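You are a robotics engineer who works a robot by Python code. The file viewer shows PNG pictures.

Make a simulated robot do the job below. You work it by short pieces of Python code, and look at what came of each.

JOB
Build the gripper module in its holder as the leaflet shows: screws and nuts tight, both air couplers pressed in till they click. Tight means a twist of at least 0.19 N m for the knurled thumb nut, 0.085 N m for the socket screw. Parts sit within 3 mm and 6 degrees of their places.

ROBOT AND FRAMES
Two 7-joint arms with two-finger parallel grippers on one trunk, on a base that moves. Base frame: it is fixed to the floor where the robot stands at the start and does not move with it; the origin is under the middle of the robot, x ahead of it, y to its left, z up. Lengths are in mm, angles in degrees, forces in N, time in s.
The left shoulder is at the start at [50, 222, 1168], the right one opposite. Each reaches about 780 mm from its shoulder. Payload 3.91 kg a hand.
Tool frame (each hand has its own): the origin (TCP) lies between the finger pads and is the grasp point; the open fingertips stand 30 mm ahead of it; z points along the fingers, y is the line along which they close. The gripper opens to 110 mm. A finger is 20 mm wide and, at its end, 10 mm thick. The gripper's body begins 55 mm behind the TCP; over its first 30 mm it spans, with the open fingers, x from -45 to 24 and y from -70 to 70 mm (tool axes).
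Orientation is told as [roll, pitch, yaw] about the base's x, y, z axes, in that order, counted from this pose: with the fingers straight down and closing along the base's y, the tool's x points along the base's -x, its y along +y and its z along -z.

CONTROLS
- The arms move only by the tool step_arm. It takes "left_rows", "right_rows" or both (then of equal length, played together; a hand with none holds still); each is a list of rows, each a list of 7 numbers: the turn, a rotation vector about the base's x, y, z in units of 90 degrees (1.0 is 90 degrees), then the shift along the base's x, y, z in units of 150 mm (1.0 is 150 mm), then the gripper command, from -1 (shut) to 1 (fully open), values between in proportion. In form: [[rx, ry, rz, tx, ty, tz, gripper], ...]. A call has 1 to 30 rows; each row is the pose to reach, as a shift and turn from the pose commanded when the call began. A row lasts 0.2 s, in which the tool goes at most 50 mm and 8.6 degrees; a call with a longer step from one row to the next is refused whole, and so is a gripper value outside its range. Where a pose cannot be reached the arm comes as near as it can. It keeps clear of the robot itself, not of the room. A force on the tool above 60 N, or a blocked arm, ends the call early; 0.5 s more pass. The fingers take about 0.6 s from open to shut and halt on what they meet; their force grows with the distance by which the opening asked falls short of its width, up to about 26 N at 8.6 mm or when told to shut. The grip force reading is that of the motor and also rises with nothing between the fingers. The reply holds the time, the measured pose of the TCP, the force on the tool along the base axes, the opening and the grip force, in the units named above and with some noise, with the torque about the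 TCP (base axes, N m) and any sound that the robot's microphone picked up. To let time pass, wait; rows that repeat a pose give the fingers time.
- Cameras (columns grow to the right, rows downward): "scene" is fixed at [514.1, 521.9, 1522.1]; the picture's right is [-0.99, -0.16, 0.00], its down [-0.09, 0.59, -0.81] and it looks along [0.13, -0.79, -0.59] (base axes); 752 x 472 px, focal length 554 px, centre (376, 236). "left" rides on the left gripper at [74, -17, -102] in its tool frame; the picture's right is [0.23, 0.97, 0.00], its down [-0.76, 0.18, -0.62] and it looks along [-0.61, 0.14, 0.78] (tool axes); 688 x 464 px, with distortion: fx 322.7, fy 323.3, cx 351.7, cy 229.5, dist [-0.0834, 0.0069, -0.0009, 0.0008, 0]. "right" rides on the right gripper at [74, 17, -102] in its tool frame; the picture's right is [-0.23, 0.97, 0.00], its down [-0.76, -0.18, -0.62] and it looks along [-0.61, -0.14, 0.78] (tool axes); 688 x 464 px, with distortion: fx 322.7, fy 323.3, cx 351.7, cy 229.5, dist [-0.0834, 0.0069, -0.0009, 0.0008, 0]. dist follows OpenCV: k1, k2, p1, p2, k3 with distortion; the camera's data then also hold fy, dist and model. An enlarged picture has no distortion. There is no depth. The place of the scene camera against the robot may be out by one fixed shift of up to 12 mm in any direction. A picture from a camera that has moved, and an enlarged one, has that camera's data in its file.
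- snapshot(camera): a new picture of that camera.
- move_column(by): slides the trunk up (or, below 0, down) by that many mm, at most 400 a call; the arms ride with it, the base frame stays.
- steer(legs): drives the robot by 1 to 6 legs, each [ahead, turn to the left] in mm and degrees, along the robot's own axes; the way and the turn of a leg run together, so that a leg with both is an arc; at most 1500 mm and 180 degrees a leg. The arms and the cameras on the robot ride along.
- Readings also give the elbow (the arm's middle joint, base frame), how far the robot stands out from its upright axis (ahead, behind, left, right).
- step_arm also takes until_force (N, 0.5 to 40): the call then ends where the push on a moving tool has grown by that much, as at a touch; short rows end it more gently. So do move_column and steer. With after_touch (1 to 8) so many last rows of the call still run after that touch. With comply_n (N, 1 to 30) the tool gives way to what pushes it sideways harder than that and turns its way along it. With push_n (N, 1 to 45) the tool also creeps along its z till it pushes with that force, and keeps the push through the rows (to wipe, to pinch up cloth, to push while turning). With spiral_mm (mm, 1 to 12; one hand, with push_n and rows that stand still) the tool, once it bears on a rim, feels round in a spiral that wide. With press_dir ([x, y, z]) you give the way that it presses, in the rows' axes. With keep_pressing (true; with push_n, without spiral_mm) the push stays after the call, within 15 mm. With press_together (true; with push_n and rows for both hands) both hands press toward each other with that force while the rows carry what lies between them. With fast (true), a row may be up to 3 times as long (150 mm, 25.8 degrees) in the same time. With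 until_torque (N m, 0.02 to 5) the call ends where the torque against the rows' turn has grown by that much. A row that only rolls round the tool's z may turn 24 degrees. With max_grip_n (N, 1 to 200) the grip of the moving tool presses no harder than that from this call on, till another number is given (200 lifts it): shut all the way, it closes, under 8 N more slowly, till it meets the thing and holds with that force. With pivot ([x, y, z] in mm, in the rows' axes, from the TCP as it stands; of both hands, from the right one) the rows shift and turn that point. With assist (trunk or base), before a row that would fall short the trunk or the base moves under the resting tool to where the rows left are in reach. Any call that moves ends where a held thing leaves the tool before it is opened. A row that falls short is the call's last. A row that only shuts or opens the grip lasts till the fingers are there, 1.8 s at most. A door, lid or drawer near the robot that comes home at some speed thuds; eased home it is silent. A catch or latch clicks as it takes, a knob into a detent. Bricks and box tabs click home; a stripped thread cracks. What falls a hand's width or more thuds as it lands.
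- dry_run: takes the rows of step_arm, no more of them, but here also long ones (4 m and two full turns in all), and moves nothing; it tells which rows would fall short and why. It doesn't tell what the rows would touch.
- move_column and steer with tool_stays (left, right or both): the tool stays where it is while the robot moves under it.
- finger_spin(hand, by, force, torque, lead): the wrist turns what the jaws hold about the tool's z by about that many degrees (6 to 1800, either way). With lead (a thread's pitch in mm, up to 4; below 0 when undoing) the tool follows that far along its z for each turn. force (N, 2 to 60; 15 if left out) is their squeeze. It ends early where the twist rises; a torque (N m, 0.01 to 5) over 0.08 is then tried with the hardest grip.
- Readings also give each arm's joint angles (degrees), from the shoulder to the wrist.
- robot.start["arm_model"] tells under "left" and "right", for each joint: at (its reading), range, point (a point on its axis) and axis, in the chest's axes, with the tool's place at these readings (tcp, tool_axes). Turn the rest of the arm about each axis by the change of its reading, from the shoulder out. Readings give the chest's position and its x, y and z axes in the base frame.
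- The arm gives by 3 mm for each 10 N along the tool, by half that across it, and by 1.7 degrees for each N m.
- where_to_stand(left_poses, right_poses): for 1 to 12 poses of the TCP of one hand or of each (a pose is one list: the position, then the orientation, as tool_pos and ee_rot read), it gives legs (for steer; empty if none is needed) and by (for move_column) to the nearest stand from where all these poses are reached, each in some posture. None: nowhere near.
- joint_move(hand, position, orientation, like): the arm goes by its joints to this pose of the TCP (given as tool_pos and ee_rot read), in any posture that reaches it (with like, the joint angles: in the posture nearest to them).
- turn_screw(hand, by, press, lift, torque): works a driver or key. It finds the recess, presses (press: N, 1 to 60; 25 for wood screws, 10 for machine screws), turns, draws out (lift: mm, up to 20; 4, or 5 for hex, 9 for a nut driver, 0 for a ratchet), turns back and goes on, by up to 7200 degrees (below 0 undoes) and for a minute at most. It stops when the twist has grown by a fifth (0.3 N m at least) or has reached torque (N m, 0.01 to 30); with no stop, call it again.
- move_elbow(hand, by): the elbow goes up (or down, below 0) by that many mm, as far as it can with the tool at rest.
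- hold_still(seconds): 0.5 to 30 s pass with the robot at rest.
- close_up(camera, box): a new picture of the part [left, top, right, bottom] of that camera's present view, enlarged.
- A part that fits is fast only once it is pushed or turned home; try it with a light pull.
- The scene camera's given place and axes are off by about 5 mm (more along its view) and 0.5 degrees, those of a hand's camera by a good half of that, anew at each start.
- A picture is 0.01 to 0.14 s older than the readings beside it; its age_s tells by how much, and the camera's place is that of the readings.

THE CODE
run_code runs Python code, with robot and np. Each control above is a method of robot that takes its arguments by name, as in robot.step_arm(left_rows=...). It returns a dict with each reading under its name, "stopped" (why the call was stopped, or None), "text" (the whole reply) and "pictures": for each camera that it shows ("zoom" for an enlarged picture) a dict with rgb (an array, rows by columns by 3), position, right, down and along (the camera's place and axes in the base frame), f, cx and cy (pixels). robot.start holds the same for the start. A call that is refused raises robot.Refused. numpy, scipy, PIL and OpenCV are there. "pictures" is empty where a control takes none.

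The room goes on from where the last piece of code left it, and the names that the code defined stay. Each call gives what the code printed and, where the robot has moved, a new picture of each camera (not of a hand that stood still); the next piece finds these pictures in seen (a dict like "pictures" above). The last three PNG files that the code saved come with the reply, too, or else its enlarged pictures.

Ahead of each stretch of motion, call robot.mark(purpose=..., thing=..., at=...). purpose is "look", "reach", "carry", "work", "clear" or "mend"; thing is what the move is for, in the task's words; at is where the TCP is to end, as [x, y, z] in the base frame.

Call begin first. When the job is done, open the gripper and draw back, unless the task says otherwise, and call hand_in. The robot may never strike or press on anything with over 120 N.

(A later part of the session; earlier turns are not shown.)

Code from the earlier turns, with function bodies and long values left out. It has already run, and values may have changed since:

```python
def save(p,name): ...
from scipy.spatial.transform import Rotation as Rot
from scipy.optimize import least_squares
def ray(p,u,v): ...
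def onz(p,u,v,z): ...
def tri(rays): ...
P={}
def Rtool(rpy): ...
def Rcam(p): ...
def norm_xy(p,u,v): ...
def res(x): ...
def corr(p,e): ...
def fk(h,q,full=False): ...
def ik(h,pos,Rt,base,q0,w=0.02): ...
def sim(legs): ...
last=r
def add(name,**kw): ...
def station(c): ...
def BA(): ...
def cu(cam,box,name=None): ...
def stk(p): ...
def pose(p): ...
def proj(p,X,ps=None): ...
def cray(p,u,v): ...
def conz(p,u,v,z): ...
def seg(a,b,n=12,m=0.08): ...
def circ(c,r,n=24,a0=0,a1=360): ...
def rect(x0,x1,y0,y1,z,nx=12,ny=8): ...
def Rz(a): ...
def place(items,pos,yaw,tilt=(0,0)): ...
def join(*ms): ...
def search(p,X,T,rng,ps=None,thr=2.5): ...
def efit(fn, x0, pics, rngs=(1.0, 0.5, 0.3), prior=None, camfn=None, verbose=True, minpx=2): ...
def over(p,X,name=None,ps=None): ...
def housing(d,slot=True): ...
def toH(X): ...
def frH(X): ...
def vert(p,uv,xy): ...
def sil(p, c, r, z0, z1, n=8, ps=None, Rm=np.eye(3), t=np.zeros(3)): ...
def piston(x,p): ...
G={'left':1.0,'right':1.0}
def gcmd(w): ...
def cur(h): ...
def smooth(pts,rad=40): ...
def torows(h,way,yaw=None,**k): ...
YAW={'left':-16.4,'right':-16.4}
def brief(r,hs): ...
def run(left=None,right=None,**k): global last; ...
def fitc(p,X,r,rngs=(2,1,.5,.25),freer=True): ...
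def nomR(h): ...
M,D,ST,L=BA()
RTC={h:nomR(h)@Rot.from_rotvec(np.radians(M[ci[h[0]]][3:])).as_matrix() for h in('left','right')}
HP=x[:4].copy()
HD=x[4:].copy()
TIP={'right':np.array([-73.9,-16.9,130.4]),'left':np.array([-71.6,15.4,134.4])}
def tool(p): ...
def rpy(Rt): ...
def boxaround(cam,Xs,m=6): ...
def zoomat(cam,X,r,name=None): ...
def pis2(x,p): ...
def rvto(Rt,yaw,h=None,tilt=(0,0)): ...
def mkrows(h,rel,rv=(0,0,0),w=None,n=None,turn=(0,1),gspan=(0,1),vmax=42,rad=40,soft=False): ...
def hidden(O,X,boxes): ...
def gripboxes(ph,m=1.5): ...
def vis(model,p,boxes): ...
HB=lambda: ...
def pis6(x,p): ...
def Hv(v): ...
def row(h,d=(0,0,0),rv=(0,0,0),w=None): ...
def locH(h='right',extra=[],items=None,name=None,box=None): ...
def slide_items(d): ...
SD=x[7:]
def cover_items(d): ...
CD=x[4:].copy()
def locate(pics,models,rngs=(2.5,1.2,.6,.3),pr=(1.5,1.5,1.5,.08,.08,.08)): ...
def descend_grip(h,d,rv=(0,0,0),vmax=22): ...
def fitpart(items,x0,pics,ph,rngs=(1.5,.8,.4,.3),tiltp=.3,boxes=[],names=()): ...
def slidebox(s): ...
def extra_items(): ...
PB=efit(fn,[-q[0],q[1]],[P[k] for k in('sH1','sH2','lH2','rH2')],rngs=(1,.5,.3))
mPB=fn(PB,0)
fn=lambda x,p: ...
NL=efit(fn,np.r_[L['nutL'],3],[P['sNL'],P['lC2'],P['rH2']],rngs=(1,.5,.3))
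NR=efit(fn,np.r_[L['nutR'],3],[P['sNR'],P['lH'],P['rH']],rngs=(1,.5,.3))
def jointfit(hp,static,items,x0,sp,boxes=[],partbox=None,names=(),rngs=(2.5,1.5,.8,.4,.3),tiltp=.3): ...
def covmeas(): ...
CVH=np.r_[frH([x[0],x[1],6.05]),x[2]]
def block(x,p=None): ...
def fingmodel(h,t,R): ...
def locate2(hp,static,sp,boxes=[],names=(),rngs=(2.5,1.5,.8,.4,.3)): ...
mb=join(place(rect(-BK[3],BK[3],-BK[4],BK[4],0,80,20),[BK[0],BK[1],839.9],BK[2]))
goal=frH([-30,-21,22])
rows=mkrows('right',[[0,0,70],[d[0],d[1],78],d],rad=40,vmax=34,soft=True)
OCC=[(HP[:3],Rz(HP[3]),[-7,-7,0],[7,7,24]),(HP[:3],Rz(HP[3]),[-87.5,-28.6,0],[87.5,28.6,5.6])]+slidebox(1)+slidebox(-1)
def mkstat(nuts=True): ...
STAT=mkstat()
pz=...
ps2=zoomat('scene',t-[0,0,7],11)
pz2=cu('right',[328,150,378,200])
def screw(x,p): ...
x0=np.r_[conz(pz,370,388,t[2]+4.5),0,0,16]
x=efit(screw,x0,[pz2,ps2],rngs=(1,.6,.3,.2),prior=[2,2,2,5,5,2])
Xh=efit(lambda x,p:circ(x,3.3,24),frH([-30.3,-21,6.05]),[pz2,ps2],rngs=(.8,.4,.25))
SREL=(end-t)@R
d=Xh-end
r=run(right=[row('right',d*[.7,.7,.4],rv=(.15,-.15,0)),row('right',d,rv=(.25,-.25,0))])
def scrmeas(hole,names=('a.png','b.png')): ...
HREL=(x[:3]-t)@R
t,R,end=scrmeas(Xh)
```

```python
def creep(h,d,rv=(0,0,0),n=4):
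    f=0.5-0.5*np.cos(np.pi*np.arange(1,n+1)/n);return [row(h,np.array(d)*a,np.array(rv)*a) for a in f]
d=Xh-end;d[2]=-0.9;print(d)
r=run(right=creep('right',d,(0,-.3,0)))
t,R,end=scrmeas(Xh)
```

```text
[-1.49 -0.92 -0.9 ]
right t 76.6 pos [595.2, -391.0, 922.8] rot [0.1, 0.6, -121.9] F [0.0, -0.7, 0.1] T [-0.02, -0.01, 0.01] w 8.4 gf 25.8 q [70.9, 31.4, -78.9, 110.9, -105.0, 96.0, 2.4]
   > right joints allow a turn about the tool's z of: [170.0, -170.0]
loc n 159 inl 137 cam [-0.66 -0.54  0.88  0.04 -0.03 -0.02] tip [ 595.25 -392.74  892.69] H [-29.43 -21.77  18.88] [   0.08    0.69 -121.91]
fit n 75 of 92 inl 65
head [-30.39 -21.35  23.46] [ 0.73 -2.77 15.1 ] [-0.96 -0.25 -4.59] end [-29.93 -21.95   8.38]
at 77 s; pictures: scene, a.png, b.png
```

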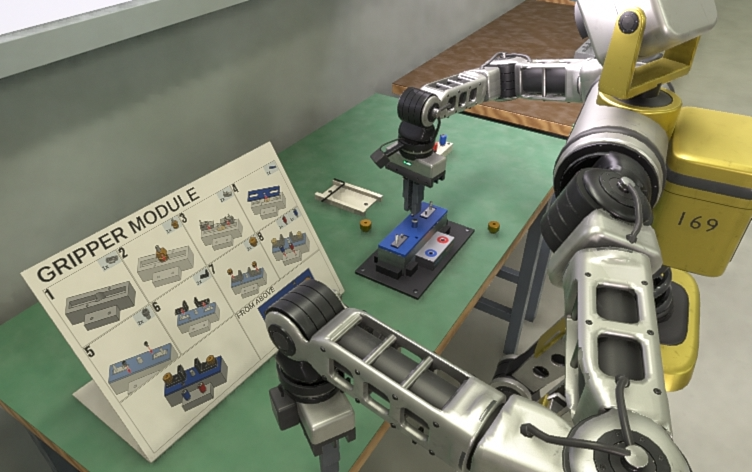

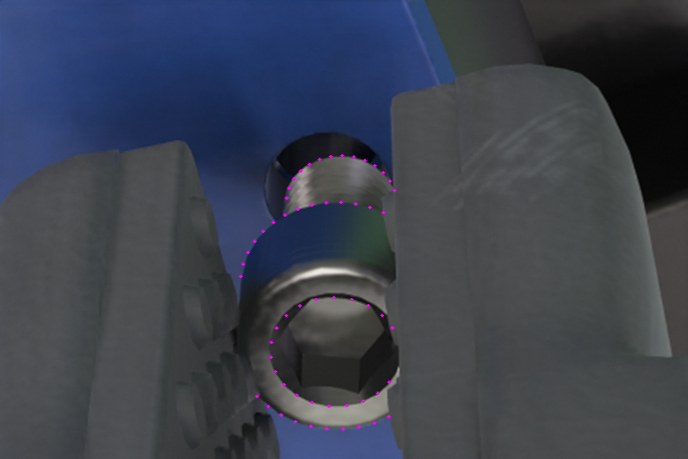

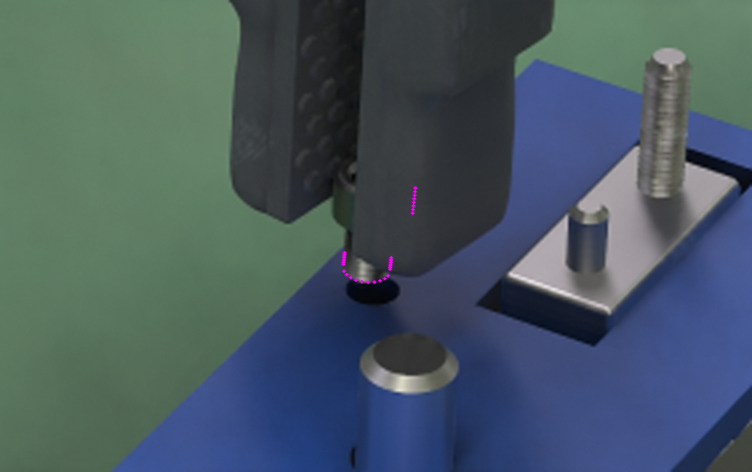

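```python
d=Xh-end;d[2]=-0.8;rv=rvto(R,rpy(R)[2]);print(d,rv)
d=d-np.cross(np.radians(rv),[0,0,-40])
r=run(right=creep('right',d*[.8,.8,1],rv))
t,R,end=scrmeas(Xh)
```

```text
[-0.96  0.21 -0.8 ] [-0.55  0.43  0.  ]
right t 77.6 pos [593.6, -391.9, 920.8] rot [0.2, 0.0, -121.9] F [1.0, -0.4, -0.2] T [-0.01, 0.0, -0.02] w 8.4 gf 26.4 q [71.0, 31.1, -79.2, 110.8, -105.2, 96.4, 2.7]
   > right joints allow a turn about the tool's z of: [170.0, -170.0]
loc n 157 inl 133 cam [-1.2  -0.06 -0.46  0.04 -0.16 -0.09] tip [ 594.11 -392.96  891.47] H [-30.08 -20.81  17.66] [   0.14    0.12 -121.91]
fit n 76 of 92 inl 65
head [-30.97 -20.4   22.29] [ 0.27 -2.67 15.08] [-0.94 -0.24 -4.64] end [-30.64 -21.02   7.23]
at 78 s; pictures: scene, a.png, b.png
```

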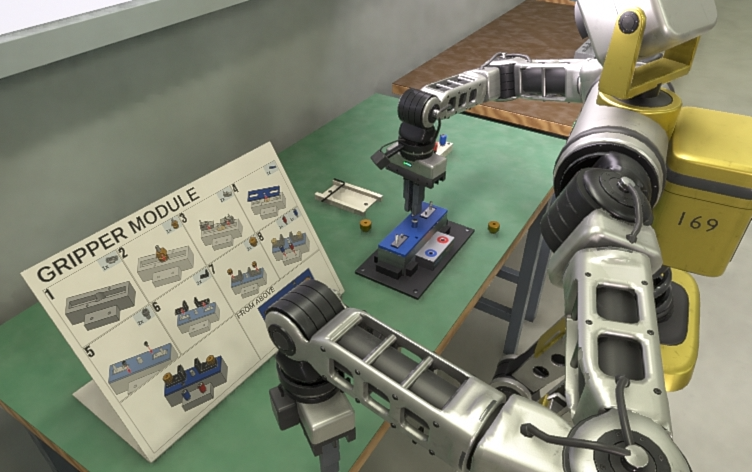

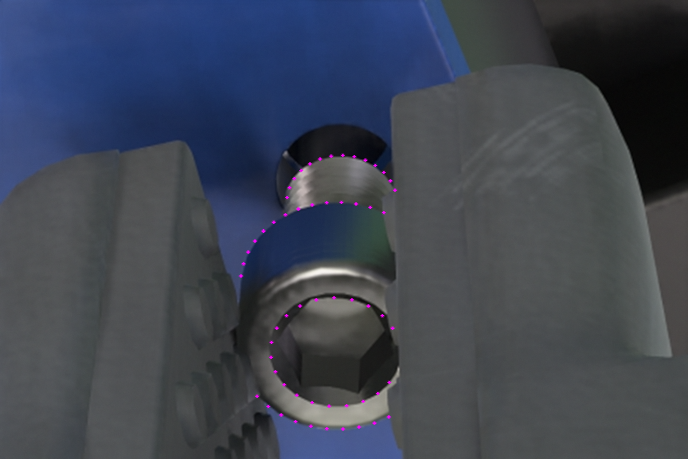

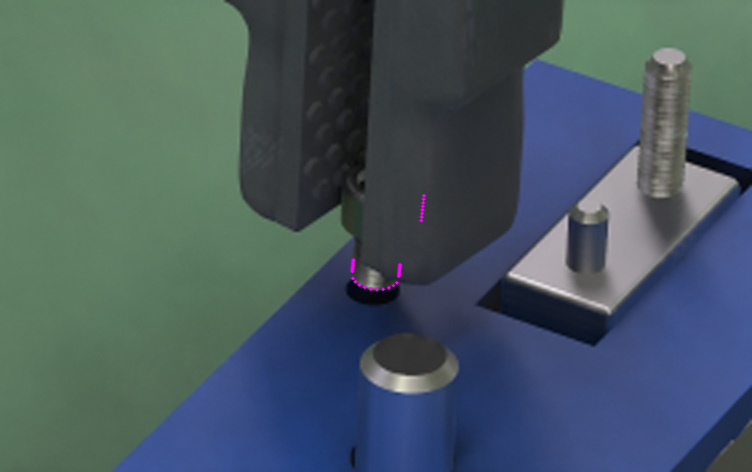

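```python
c=Hv([0.55,-0.15,0])
rows=[row('right',c+[0,0,-z]) for z in(.6,1.4,2.4,3.6,4.8,6,7,7.8,8.6,9.4)]
r=run(right=rows,until_force=3.5)
pj=cu('right',[170,0,500,230]);pz2=cu('right',[318,140,388,205],'a.png');ps2=zoomat('scene',Xh+[0,0,8],22,'b.png')
t,R=locate2([pj],STAT,[ps2],boxes=OCC)
```

```text
right t 79.6 pos [593.6, -391.9, 915.0] rot [0.1, -0.1, -121.9] F [0.9, -0.2, -0.5] T [-0.02, 0.01, 0.03] w 8.6 gf 25.5 q [70.4, 30.9, -79.7, 110.2, -105.8, 95.8, 2.4]
   > right joints allow a turn about the tool's z of: [170.0, -170.0]
   > stopped in row 7 (right hand): the force on the tool changed by as much as was asked; the commanded pose now lies on the row's line, as far along as the tool got
STOPPED stopped in row 7 (right hand): the force on the tool changed by as much as was asked; the commanded pose now lies on the row's line, as far along as the tool got
loc n 142 inl 110 cam [-1.15  0.74  0.33  0.01 -0.02 -0.1 ] tip [ 594.7  -392.41  884.96] H [-29.34 -21.13  11.15] [  -0.11    0.01 -121.86]
at 80 s; pictures: scene, right, a.png, b.png
```

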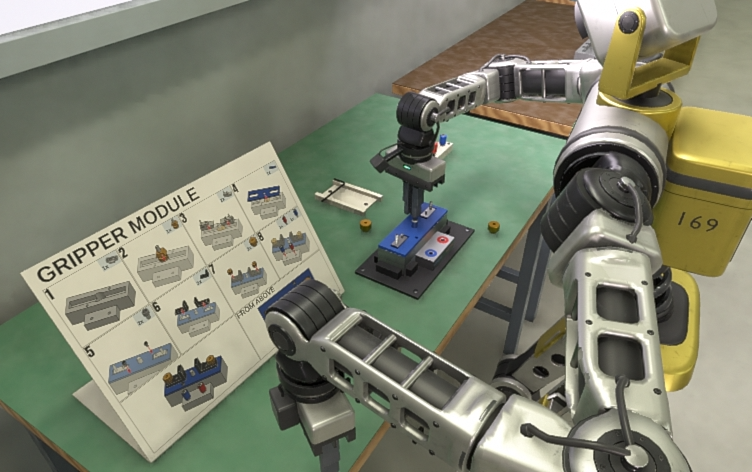

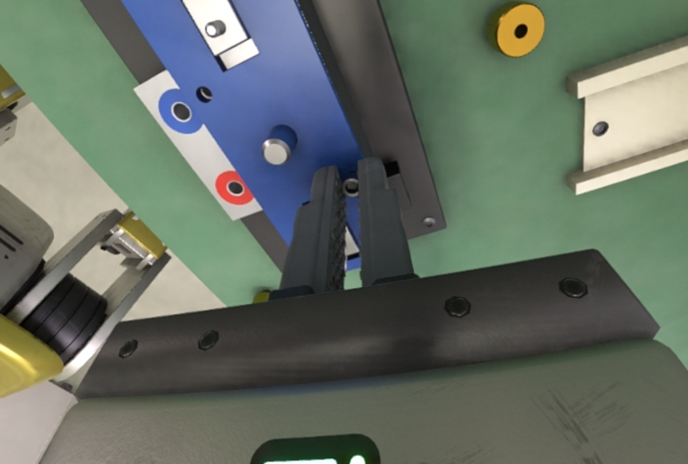

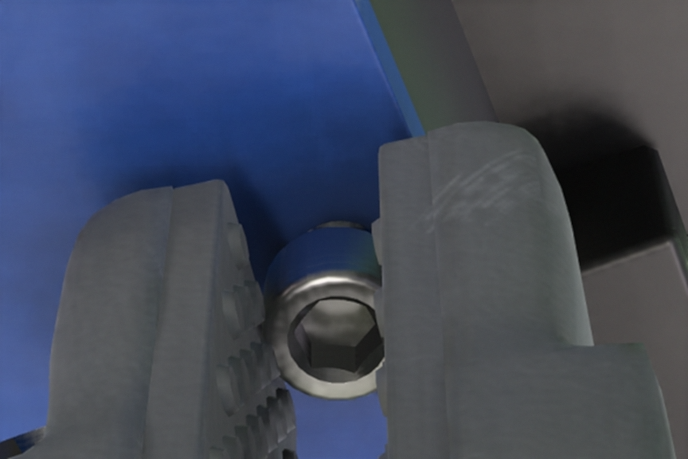

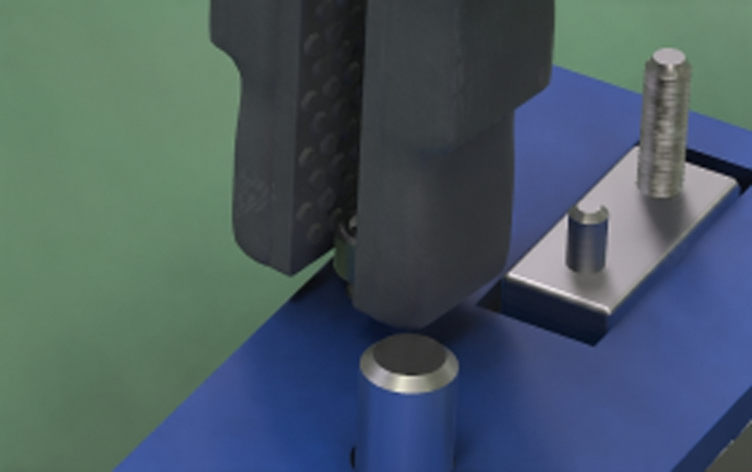

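```python
robot.mark(purpose='work',thing='socket screw',at=list(frH([-30,-21,37.5])))
def spin(h,**k):
    global last
    r=robot.finger_spin(hand=h,**k);last=r;brief(r,[h]);G[h]=gcmd(r[h+'_gripper_width']);return r
r=spin('right',by=540,force=15,torque=0.12,lead=1.0)
pj=cu('right',[170,0,500,230]);pz2=cu('right',[318,140,388,205],'a.png');ps2=zoomat('scene',Xh+[0,0,8],22,'b.png')
t,R=locate2([pj],STAT,[ps2],boxes=OCC)
```

```text
right t 101.6 pos [593.9, -392.6, 912.8] rot [0.2, 0.1, -122.4] F [-0.5, -0.6, 0.1] T [0.04, 0.02, -0.01] w 15.6 gf 0.0 q [70.4, 31.2, -80.1, 110.4, -106.0, 95.2, 3.0]
   > left_mean force: [-0.29, -0.27, 0.36]
   > right_mean force: [-0.35, 0.37, 0.12]
   > fingers rolled: 540.0
   > strokes: 5
loc n 158 inl 131 cam [-0.93 -0.53 -0.12  0.05  0.03 -0.01] tip [ 594.61 -392.81  883.21] H [-29.75 -21.2    9.4 ] [   0.08    0.2  -122.43]
at 102 s; pictures: scene, right, a.png, b.png
```

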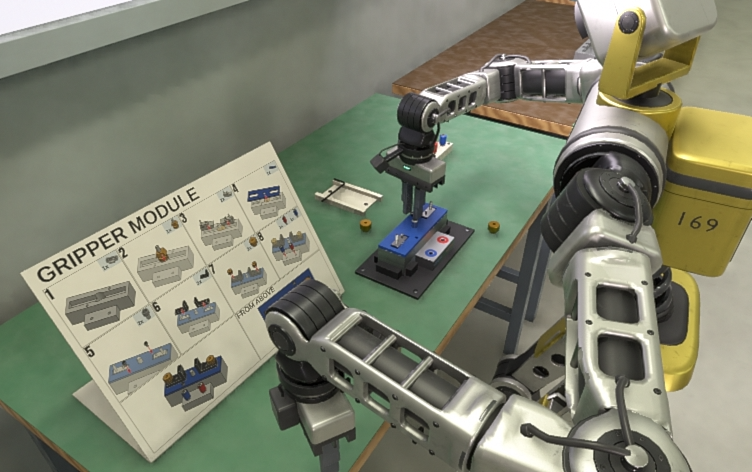

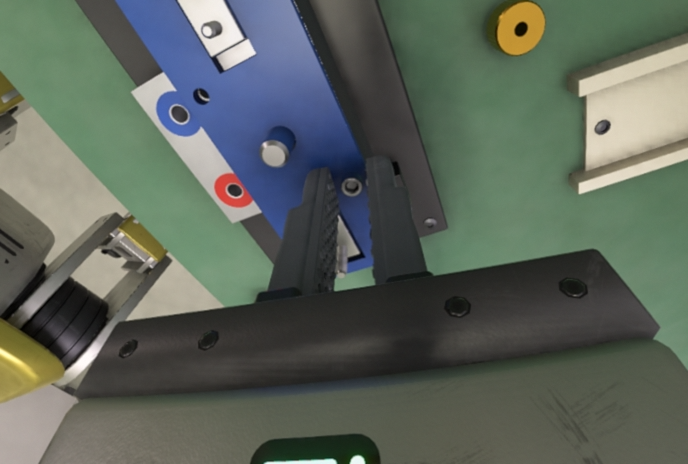

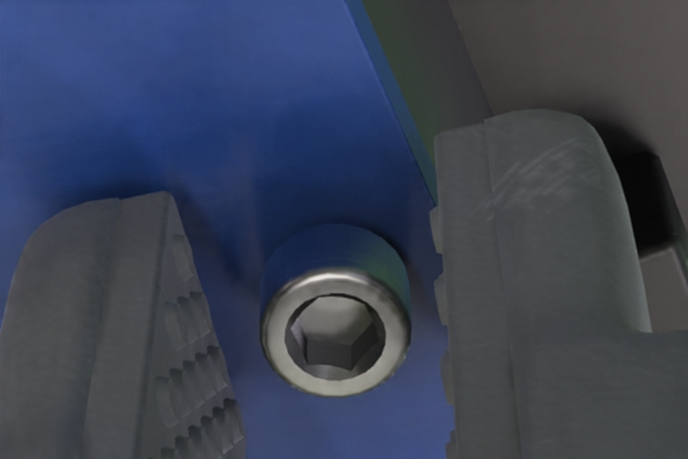

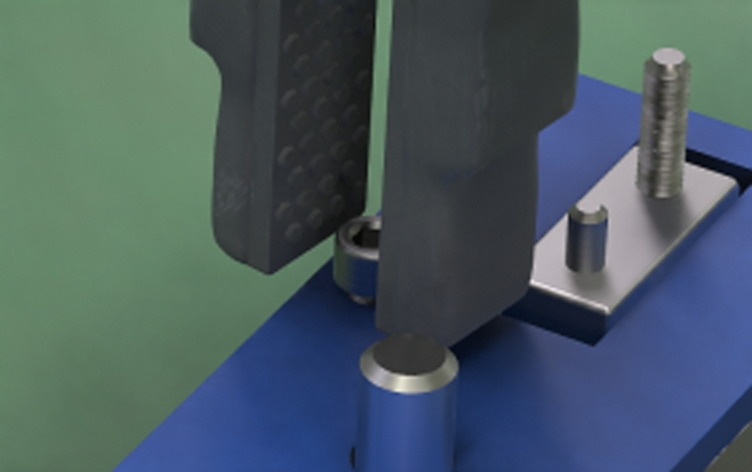

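```python
def headz(pz2,ps2,hole,z0):
    fn=lambda x,p:circ([hole[0]+x[1],hole[1]+x[2],HP[2]+x[0]],3.3,24)
    x=efit(fn,[z0,0,0],[pz2],rngs=(1,.5,.25),prior=[5,.05,.05],verbose=False);return x
print(headz(pz2,ps2,frH([-30,-21,0]),14.3))
r=spin('right',by=1200,force=15,torque=0.13,lead=0.2)
pj=cu('right',[170,0,500,230]);pz2=cu('right',[318,140,388,205],'a.png');ps2=zoomat('scene',Xh+[0,0,8],22,'b.png')
t,R=locate2([pj],STAT,[ps2],boxes=OCC);print(headz(pz2,ps2,frH([-30,-21,0]),12.3))
```

```text
[14.58 -0.01  0.01]
right t 135.9 pos [607.9, -408.4, 915.6] rot [-0.6, 2.6, 111.0] F [-0.3, -0.3, 0.1] T [0.0, 0.01, 0.02] w 0.0 gf 11.5 q [64.9, 30.3, -72.6, 108.4, -111.9, 101.3, 125.0]
   > left_mean force: [0.03, -0.16, -0.01]
   > right_mean force: [0.06, -0.04, 0.01]
   > fingers rolled: 330.0
   > strokes: 3
   > stopped: the grip shut on nothing
STOPPED the grip shut on nothing
loc n 53 inl 44 cam [-0.34 -0.48 -0.65  0.06  0.02  0.14] tip [ 609.41 -410.09  884.  ] H [-39.96 -41.53  10.19] [ -0.66   2.59 111.29]
[12.3  0.   0. ]
at 136 s; pictures: scene, right, a.png, b.png
```

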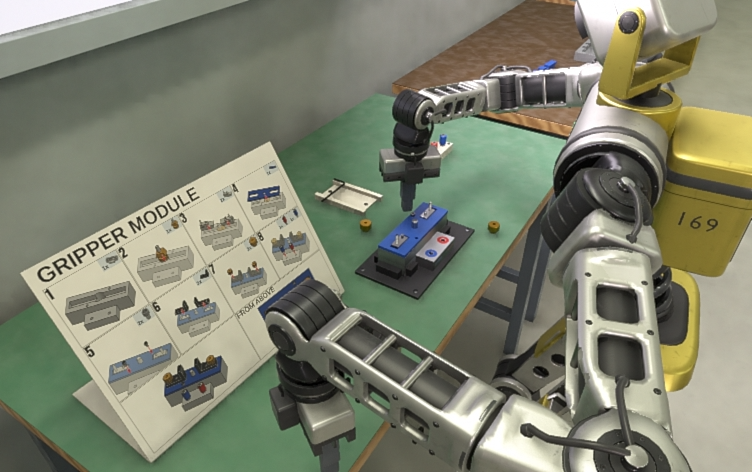

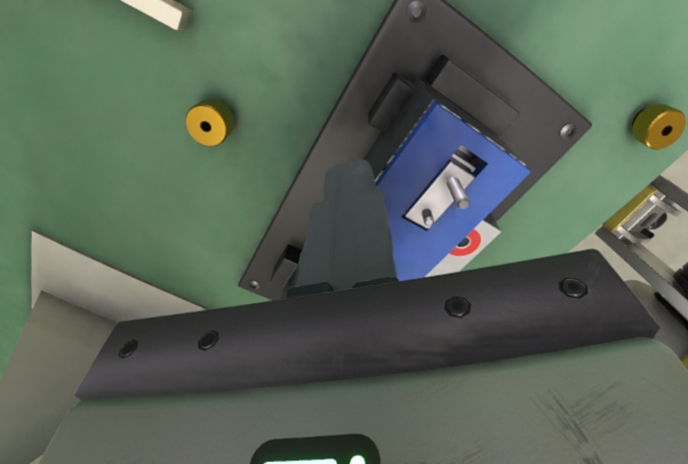

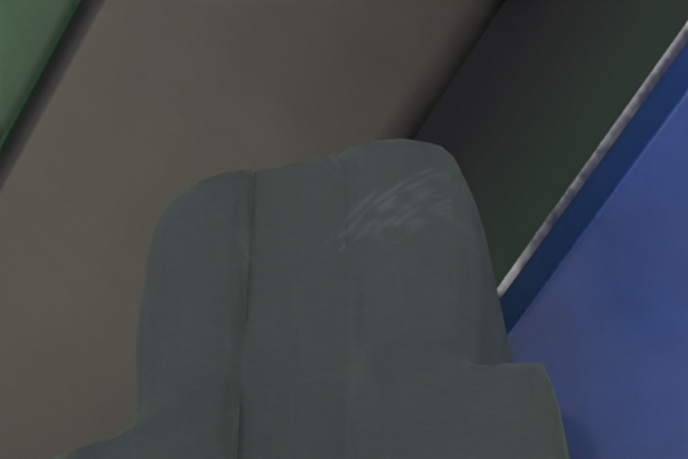

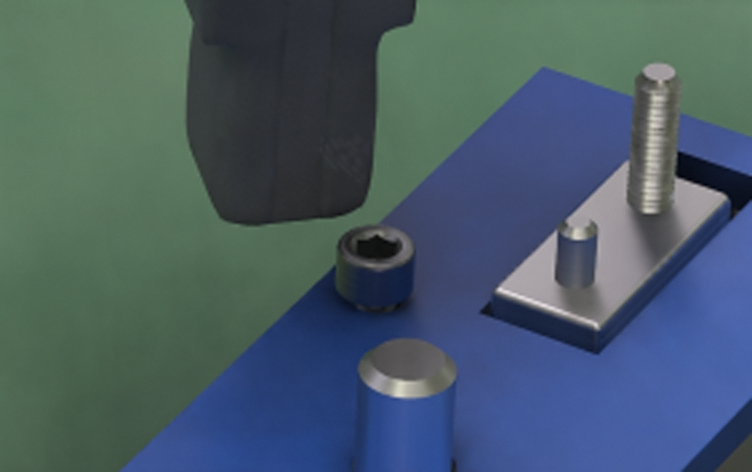

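```python
print(r['text'])
ps=zoomat('scene',frH([0,0,0]),85);pa=cu('right',[360,40,600,290])
m=join(place(cover_items(CD),CVH[:3],CVH[3]),place(housing(HD,False)[6:],HP[:3],HP[3]),mPB)
over(ps,m[0],'a.png');save(pa,'b.png');save(ps,'c.png')
```

```text
t: 135.9
left_tool_pos: [639.4, 169.8, 949.5]
left_ee_rot: [-0.1, 0.3, 35.7]
left_force: [0.7, -1.0, 0.7]
left_mean force: [0.03, -0.16, -0.01]
left_ft_torque: [0.02, -0.02, 0.02]
left_gripper_width: 46.4
left_grasp_force: 0.1
left_joint angles: [111.1, 107.9, -111.9, 119.0, -96.0, 91.7, -115.5]
left_elbow: [376.8, 293.9, 1135.1]
right_tool_pos: [607.9, -408.4, 915.6]
right_ee_rot: [-0.6, 2.6, 111.0]
right_force: [-0.3, -0.3, 0.1]
right_mean force: [0.06, -0.04, 0.01]
right_ft_torque: [0.0, 0.01, 0.02]
right_gripper_width: 0.0
right_grasp_force: 11.5
right_joint angles: [64.9, 30.3, -72.6, 108.4, -111.9, 101.3, 125.0]
right_elbow: [430.7, -625.3, 1060.0]
trunk travel left (down, up): [-409.0, 73.0]
robot x, y, heading: [249.9, -200.6, -16.8]
stands out: [459.0, 293.0, 568.0, 420.0]
chest position: [248.8, -203.2, 1167.2]
chest axes: [[0.959, -0.2833, 0.0], [0.2833, 0.959, 0.0], [0.0, 0.0, 1.0]]
fingers rolled: 330.0
strokes: 3
stopped: the grip shut on nothing
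at 136 s; pictures: a.png, b.png, c.png
```

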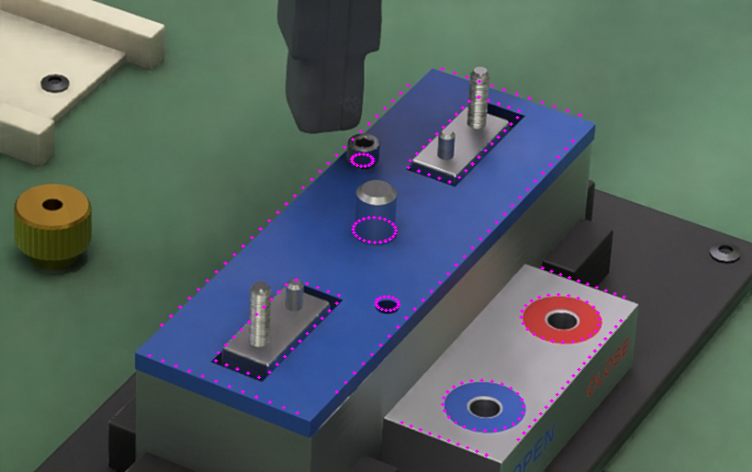

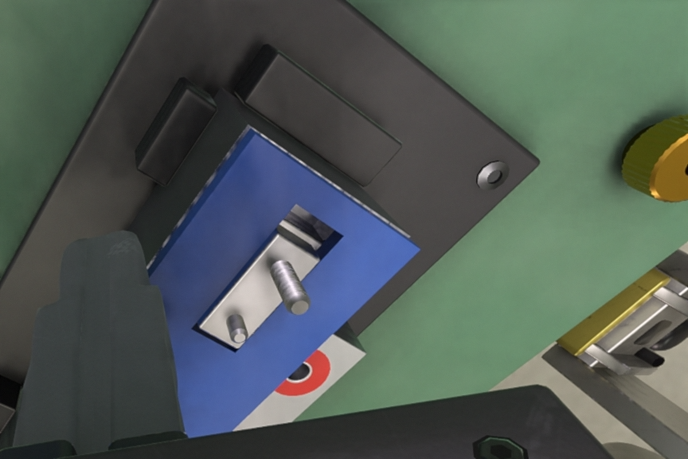

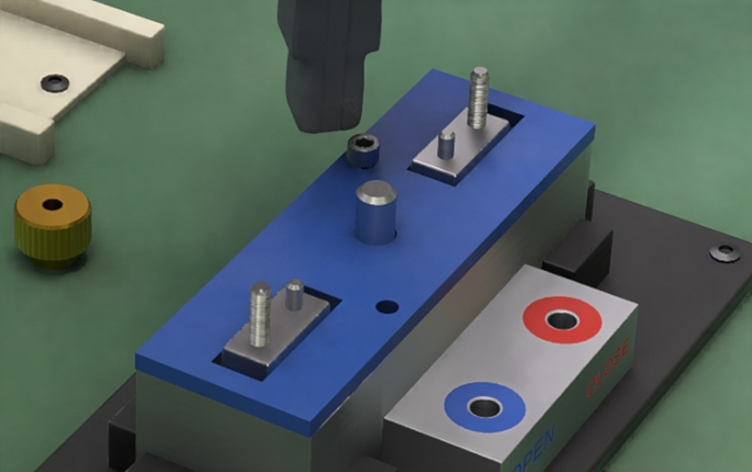

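```python
HP0=HP.copy()
def hitems():
    it=housing(HD,False)[6:]+[seg((s*PB[0],33,HD[10]),(s*PB[0],66,HD[10]),10) for s in(1,-1)]+[seg((-40,PB[1],HD[10]),(40,PB[1],HD[10]),20)]
    it+=[seg((88,-29,-2),(88,-29,-22),14),seg((88,29,-2),(88,29,-22),8),seg((-88,29,-3),(-88,29,-22),14)]
    return it
def survey(show=True,cover=True):
    global HP,CVH,mPB,STUD
    pics=[zoomat('scene',frH([u,v,0]),32) for u,v in((65,5),(0,25),(-60,15))]
    x=efit(lambda x,p:place(hitems(),[x[0],x[1],HP[2]],x[2]),HP[[0,1,3]],pics,rngs=(1.2,.6,.3,.25));HP=np.r_[x[:2],HP[2],x[2]]
    print('housing shift',(HP[:3]-HP0[:3])@Rz(HP0[3]),HP[3]-HP0[3])
    mPB=place(hitems()[2:5],HP[:3],HP[3])
    x=efit(lambda x,p:place(cover_items(CD),[x[0],x[1],CVH[2]],x[2]),CVH[[0,1,3]],pics,rngs=(1.5,.8,.4,.25));CVH=np.r_[x[:2],CVH[2],x[2]]
    print('cover in H',toH(CVH[:3]),CVH[3]-HP[3],'holes',[toH(CVH[:3]+Rz(CVH[3])@[30*s,21*s,0]) for s in(1,-1)])
    if show:
        m=join(place(hitems(),HP[:3],HP[3]),place(cover_items(CD),CVH[:3],CVH[3]))
        for p,n in zip(pics,'abc'): over(p,m[0],n+'.png')
    return pics
x=efit(lambda x,p:place(hitems(),[x[0],x[1],HP[2]],x[2]),HP[[0,1,3]],[P['sH1'],P['sH2']],rngs=(1.2,.6,.3,.25));print('bias on start pictures',x-HP[[0,1,3]])
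pics=survey()
```

```text
fit n 130 of 248 inl 101
bias on start pictures [-0.05  0.2   0.09]
fit n 70 of 372 inl 53
housing shift [0.69 0.65 0.  ] 0.04582028567374152
fit n 211 of 600 inl 192
cover in H [0.29 0.29 6.05] -0.45547843654192377 holes [array([30.46, 21.05,  6.05]), array([-29.88, -20.47,   6.05])]
at 136 s; pictures: a.png, b.png, c.png
```

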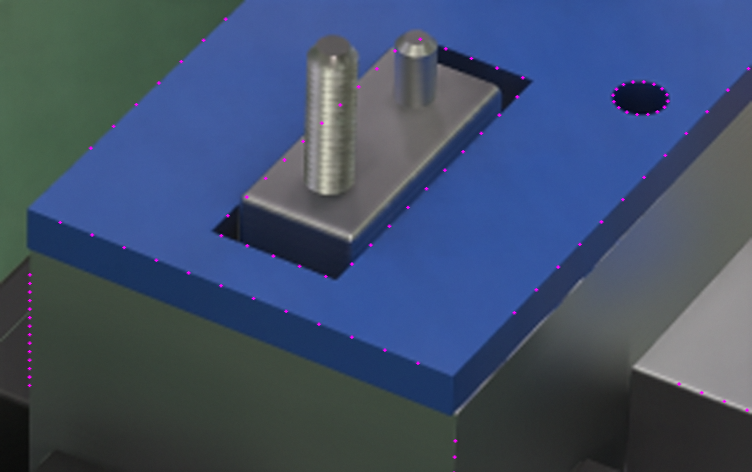

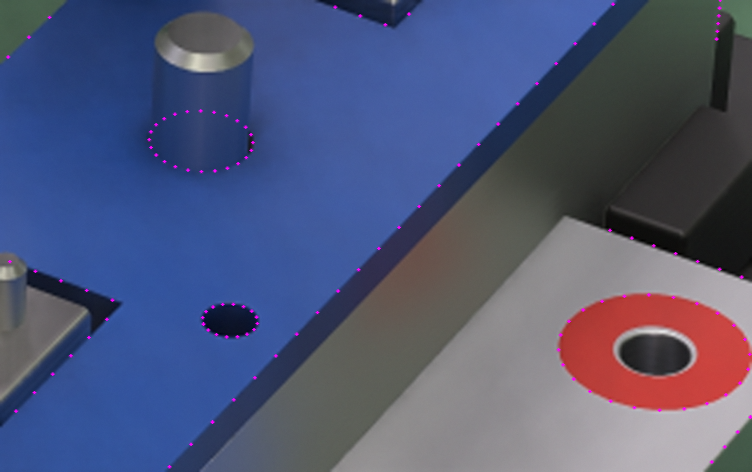

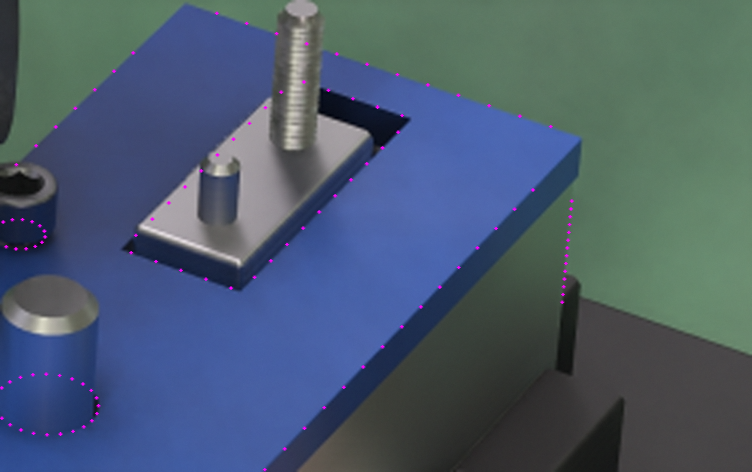

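```python
def efit(fn,x0,pics,rngs=(1.0,0.5,0.3),prior=None,camfn=None,verbose=True,minpx=2):
    x=np.array(x0,float);x0=x.copy()
    for it,rg in enumerate(rngs):
        ob=[]
        for p in pics:
            X,T=fn(x,p);ps=camfn(x) if camfn else pose(p);sc=p['f']/np.median((X-ps[0])@ps[1][:,2])
            ob.append((p,)+search(p,X,T,max(minpx,rg*sc),ps)+(sc,))
        def res(x):
            out=[(((proj(p,fn(x,p)[0],camfn(x) if camfn else None)-m)*n).sum(1)[ok])/max(0.5,sc*max(0.08,rg*.25)) for p,m,n,ok,sc in ob]
            if prior is not None: out.append(np.repeat((x-x0)/np.array(prior),16)/3)
            return np.concatenate(out)
        s=least_squares(res,x,loss='soft_l1' if it<len(rngs)-2 else 'cauchy');x=s.x
    if verbose:
        k=sum(o[3].sum() for o in ob);print('fit n',k,'inl',(np.abs(s.fun[:k])<1.5).sum())
    return x
STUD={1:np.array([67.5,-.3,0]),-1:np.array([-65,.4,0])}
def studmodel(s,x,p):
    c=frH([x[0],x[1],28.6]);yaw=HP[3]+(0 if s>0 else 180)+x[2]
    s1,a=sil(p,(0,0),2.95,-2,-18,12,Rm=Rz(yaw),t=c);s2,a=sil(p,(-20,0),2.5,-13,-19,6,Rm=Rz(yaw),t=c)
    return place(slide_items(SD)[4:]+s1+s2,c,yaw)
def survey(show=True,studs=True,hp=[]):
    global HP,CVH,mPB,STUD
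    pics=[zoomat('scene',frH([u,v,0]),52) for u,v in((50,20),(-40,20))]
    x=efit(lambda x,p:place(hitems(),[x[0],x[1],HP[2]],x[2]),HP[[0,1,3]],pics,rngs=(1.5,1.2,.6,.3,.25));HP=np.r_[x[:2],HP[2],x[2]]
    print('housing shift',(HP[:3]-HP0[:3])@Rz(HP0[3]),HP[3]-HP0[3])
    mPB=place(hitems()[2:5],HP[:3],HP[3])
    x=efit(lambda x,p:place(cover_items(CD),[x[0],x[1],CVH[2]],x[2]),CVH[[0,1,3]],pics,rngs=(1.5,.8,.4,.25));CVH=np.r_[x[:2],CVH[2],x[2]]
    print('cover in H',toH(CVH[:3]),CVH[3]-HP[3],'holes',[toH(CVH[:3]+Rz(CVH[3])@[30*s,21*s,0]) for s in(1,-1)])
    if studs:
        for s,p in zip((1,-1),pics):
            STUD[s]=efit(lambda x,p:studmodel(s,x,p),STUD[s],[p],rngs=(1.5,1,.5,.3),prior=[5,2,1]);print('stud',s,STUD[s])
    if show:
        for s,p,n in zip((1,-1),pics,'abc'):
            m=join(place(hitems(),HP[:3],HP[3]),place(cover_items(CD),CVH[:3],CVH[3]),studmodel(s,STUD[s],p));over(p,m[0],n+'.png')
    return pics
pics=survey()
ps2=zoomat('scene',Xh+[0,0,8],22)
def headz_s(p,hole,z0):
    def fn(x,p):
        s1,a=sil(p,(0,0),5,-1,-5.5,8,t=hole)
        return place([circ((0,0,0),3.3,24),circ((0,0,-.4),4.85,12,a+110,a+250),circ((0,0,-6),4.9,12,a-70,a+70)]+s1,[hole[0]+x[1],hole[1]+x[2],HP[2]+x[0]],0)
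    x=efit(fn,[z0,0,0],[p],rngs=(1,.5,.25),prior=[5,.2,.02],verbose=False);over(p,fn(x,p)[0],'c.png');return x
print(headz_s(ps2,frH([-30,-21,0]),13.6))
```

```text
fit n 140 inl 116
housing shift [0.82 0.71 0.  ] 0.12754124597708483
fit n 240 inl 207
cover in H [0.24 0.23 6.05] -0.4957495252063211 holes [array([30.42, 20.97,  6.05]), array([-29.94, -20.51,   6.05])]
fit n 91 inl 53
stud 1 [67.33 -0.4   0.43]
fit n 90 inl 69
stud -1 [-63.75   0.36  -0.34]
[13.86 -0.06 -0.  ]
at 136 s; pictures: a.png, b.png, c.png
```

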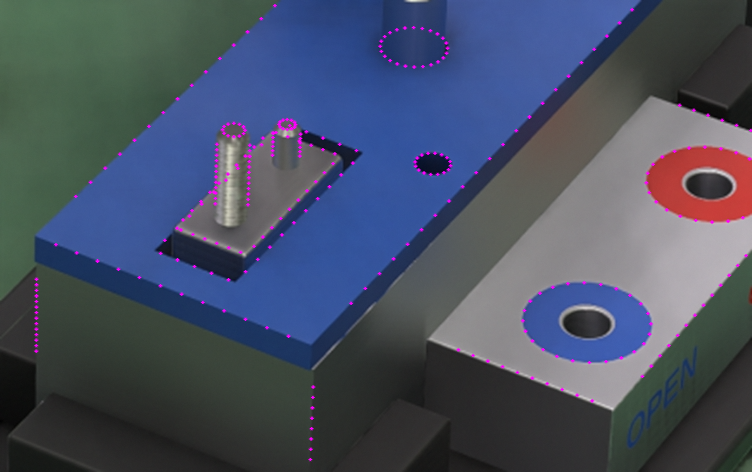

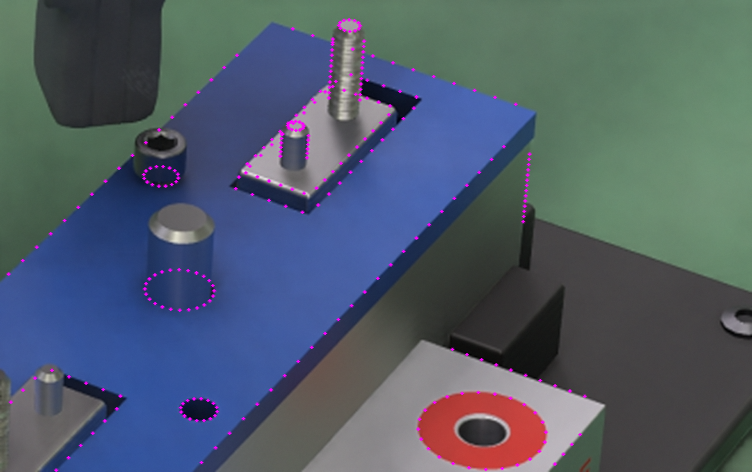

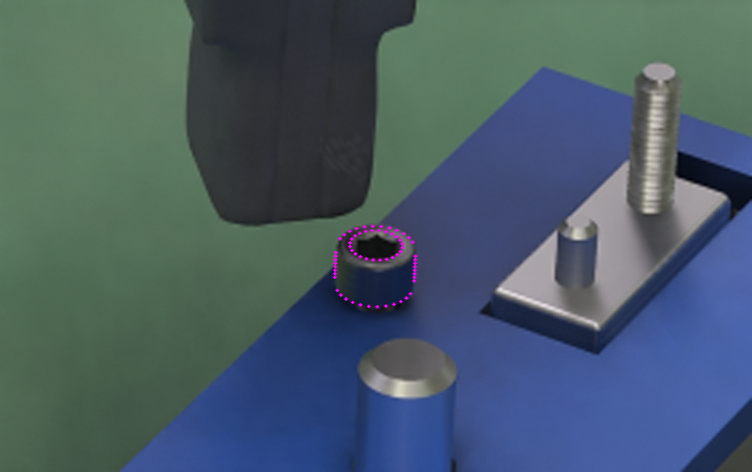

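```python
STAT=mkstat()
def mkocc(): return [(HP[:3],Rz(HP[3]),[-7,-7,0],[7,7,24]),(HP[:3],Rz(HP[3]),[-87.5,-28.6,0],[87.5,28.6,5.6])]+slidebox(1)+slidebox(-1)+[(frH([30*s,21*s,0]),np.eye(3),[-6,-6,5],[6,6,16]) for s in SCR]
SCR=[-1];OCC=mkocc()
def mkrows2(h,rel,Rt,yaw_turn,**k):
    # turn about the vertical and set the tool upright on the way
    rows=mkrows(h,rel,rv=(0,0,yaw_turn),**k)
    z=Rt[:,2];ax=np.cross(z,[0,0,-1.]);n=len(rows)
    for i,r_ in enumerate(rows):
        Rr=Rot.from_rotvec(np.radians(np.array(r_[:3])*90))*Rot.from_rotvec(ax*min(1,(i+1)/max(1,n-1)))
        r_[:3]=[float(v) for v in np.degrees(Rr.as_rotvec())/90]
    return rows
gs=np.r_[L['scr2'][:2]+[.08,.02],843.3];d=gs+[0,0,19]-t
robot.mark(purpose='reach',thing='second socket screw',at=list(gs+[0,0,30]))
rows=mkrows2('right',[[2,-1,36],[d[0],d[1],24],d],R,-122-(rpy(R)[2]-360),w=24,gspan=(.15,.7),turn=(.07,.9),rad=22,vmax=38)
r=run(right=rows);YAW['right']=-122
pj=cu('right',[270,50,440,215]);ps=zoomat('scene',gs+[0,0,8],25)
mb2=join(mb,circ(np.r_[gs[:2],848.8],4.71,32),circ(L['cplR'],3.05,16))
t,R=locate2([pj],mb2,[ps],names=('a.png','b.png'));print(gs-t)
```

```text
right t 140.2 pos [597.0, -689.9, 891.6] rot [0.0, -0.3, -122.2] F [-0.6, 0.0, 0.6] T [0.0, 0.0, 0.01] w 24.1 gf 0.0 q [67.8, 60.6, -74.9, 86.5, -100.6, 85.2, -49.2]
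   > right joints allow a turn about the tool's z of: [220.0, -120.0]
loc n 126 inl 96 cam [-0.41 -0.01 -0.92  0.03 -0.06 -0.06] tip [ 596.32 -690.37  861.85] H [-304.65 -137.82  -11.96] [  -0.12   -0.09 -122.16]
[  1.78  -1.71 -18.55]
at 140 s; pictures: scene, right, a.png, b.png
```

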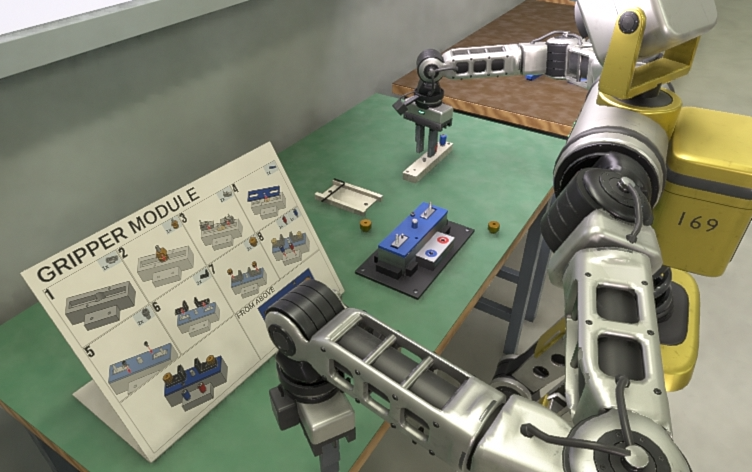

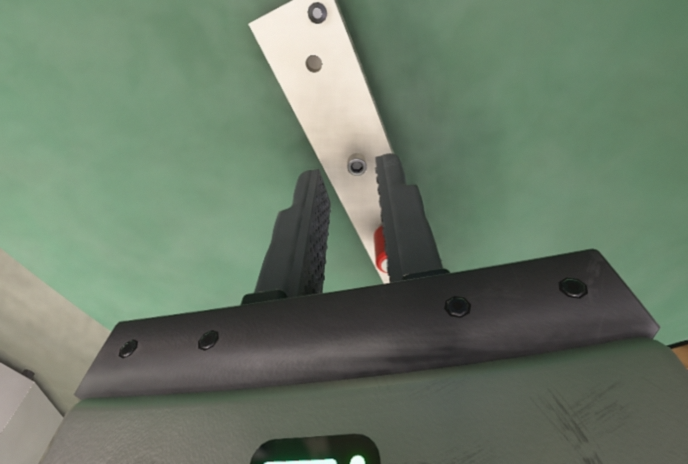

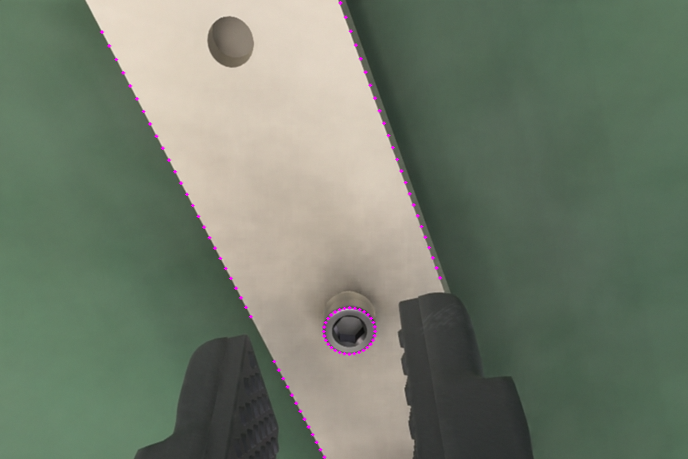

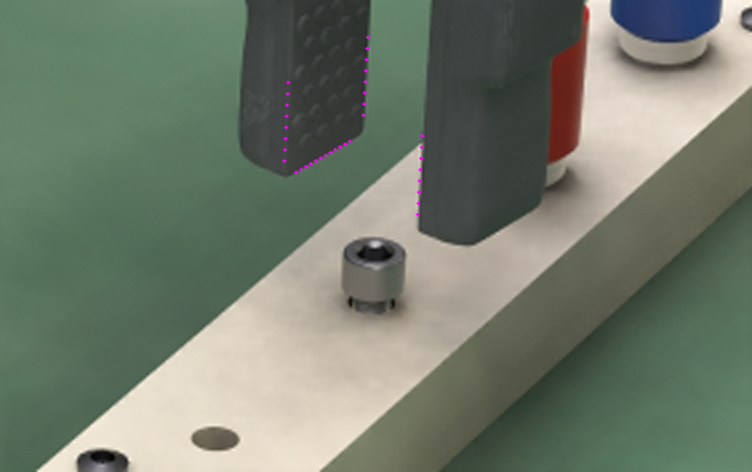

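```python
d=gs-t
r=run(right=mkrows('right',[d*[1,1,.35],d],n=4))
pj=cu('right',[270,50,440,215]);ps=zoomat('scene',gs+[0,0,5],25)
t,R=locate2([pj],mb2,[ps],names=('a.png','b.png'));print(gs-t,(gs-t)@R)
e=gs-t
c=e*.8 if np.linalg.norm(e)>.6 else e*0
if np.linalg.norm(e)<2.5:
    r=run(right=([row('right',c)] if c.any() else [])+[row('right',c,w=0)]*2)
    pj=cu('right',[270,50,440,215]);ps=zoomat('scene',gs+[0,0,5],25);pz=cu('right',[305,140,390,200],'c.png')
    t,R=locate2([pj],mb2,[ps],names=('a.png','b.png'));print(gs-t,(gs-t)@R)
```

```text
right t 141.2 pos [596.8, -692.5, 873.2] rot [0.0, -0.3, -122.3] F [-0.2, -0.1, 0.3] T [0.02, -0.01, 0.02] w 24.1 gf 0.1 q [66.1, 59.6, -75.5, 84.6, -101.4, 82.8, -49.9]
   > right joints allow a turn about the tool's z of: [220.0, -120.0]
loc n 105 inl 72 cam [-1.82 -0.57 -0.45  0.07  0.03 -0.01] tip [ 598.23 -692.28  843.17] H [-305.68 -140.32  -30.64] [  -0.2     0.04 -122.26]
[-0.13  0.2   0.13] [ 0.1  -0.22 -0.13]
right t 142.0 pos [596.9, -692.4, 873.2] rot [0.0, -0.3, -122.3] F [0.4, 0.6, 0.1] T [0.01, -0.02, 0.01] w 8.2 gf 25.3 q [66.1, 59.6, -75.5, 84.6, -101.4, 82.8, -49.9]
   > left_mean force: [0.18, -0.04, 0.1]
   > right_mean force: [-0.21, 0.36, 0.21]
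   > right joints allow a turn about the tool's z of: [220.0, -120.0]
loc n 73 inl 64 cam [-1.93 -1.04 -0.02  0.01  0.01 -0.01] tip [ 598.18 -692.69  843.73] H [-306.08 -140.42  -30.08] [  -0.15    0.01 -122.26]
[-0.08  0.61 -0.43] [ 0.47 -0.39  0.43]
at 142 s; pictures: scene, right, c.png, a.png, b.png
```

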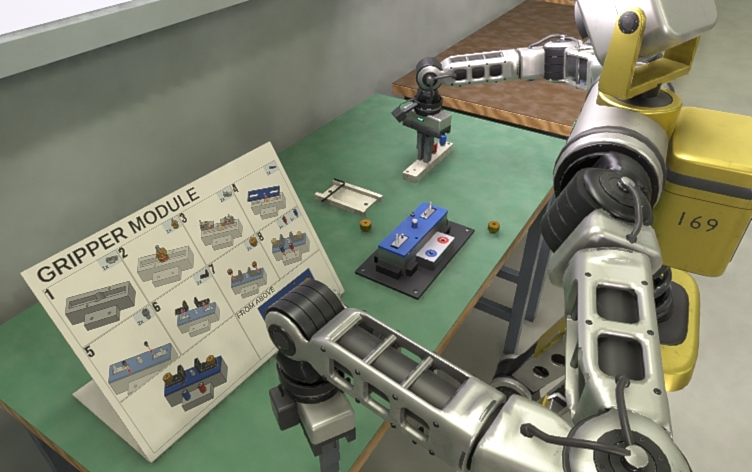

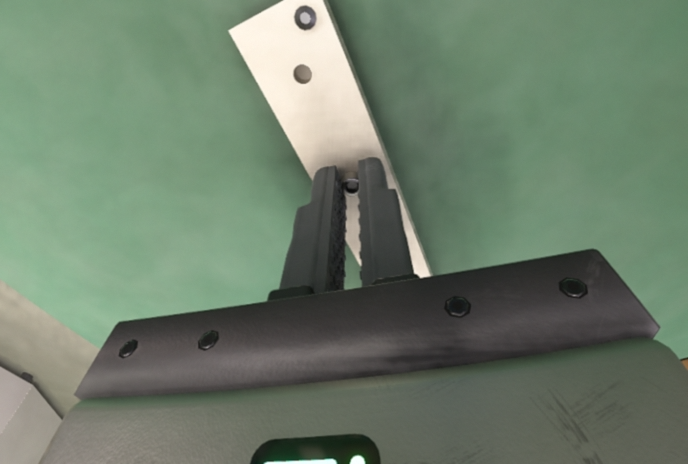

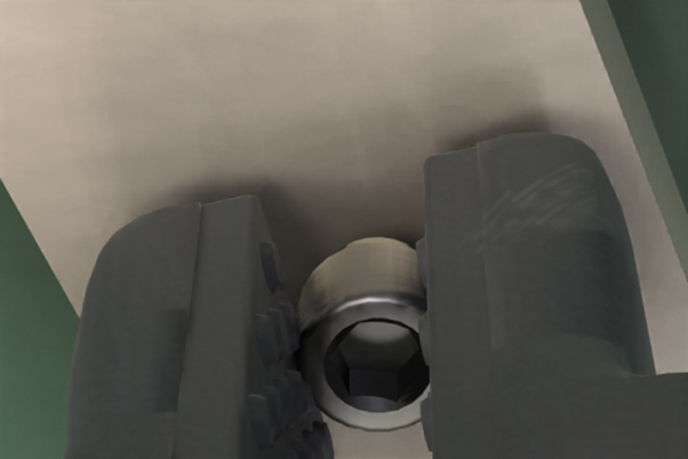

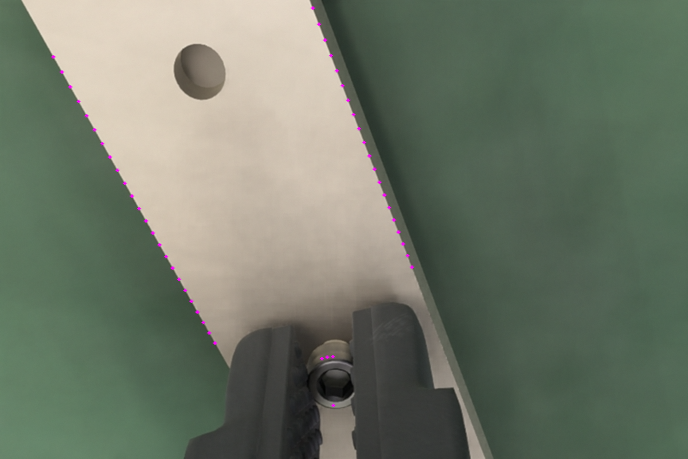

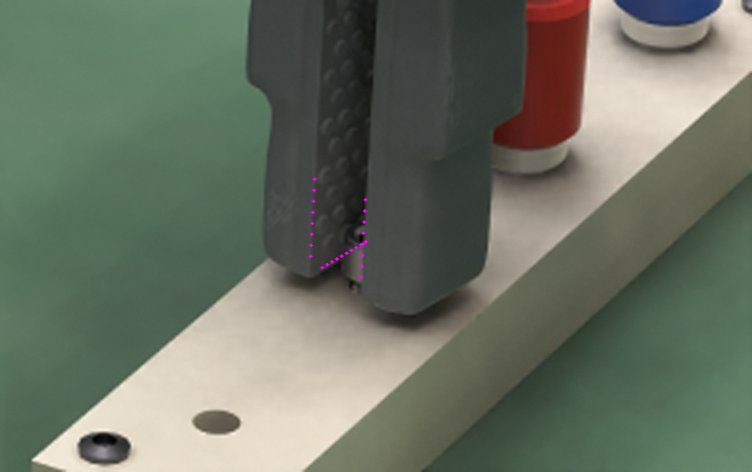

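```python
Xh=frH([30.3,21,6.1])
goal=Xh+[0,0,16.5];d=goal-t
robot.mark(purpose='carry',thing='second socket screw',at=list(frH([30,21,41])))
rows=mkrows('right',[[0,0,78],[d[0],d[1],88],d],rad=40,vmax=36,soft=True);print(len(rows))
r=run(right=rows)
HREL=np.array([0,-.2,-5.3])
if not r['stopped']:
    t,R,end=scrmeas(Xh)
```

```text
17
right t 145.9 pos [577.7, -318.4, 926.7] rot [0.0, -0.2, -122.3] F [1.2, 0.8, -0.1] T [0.0, -0.02, -0.03] w 8.2 gf 26.2 q [73.4, 19.6, -82.7, 110.6, -104.1, 97.1, 15.1]
   > right joints allow a turn about the tool's z of: [160.0, -190.0]
loc n 135 inl 102 cam [-1.53  0.21 -1.11  0.02 -0.07  0.06] tip [ 579.34 -319.11  898.3 ] H [31.56 20.58 24.49] [  -0.11    0.03 -122.3 ]
fit n 73 inl 63
head [31.17 20.78 29.52] [ 0.92 -0.9  15.06] [-0.42 -0.14 -5.03] end [31.48 20.66 14.47]
at 146 s; pictures: scene, right, a.png, b.png
```

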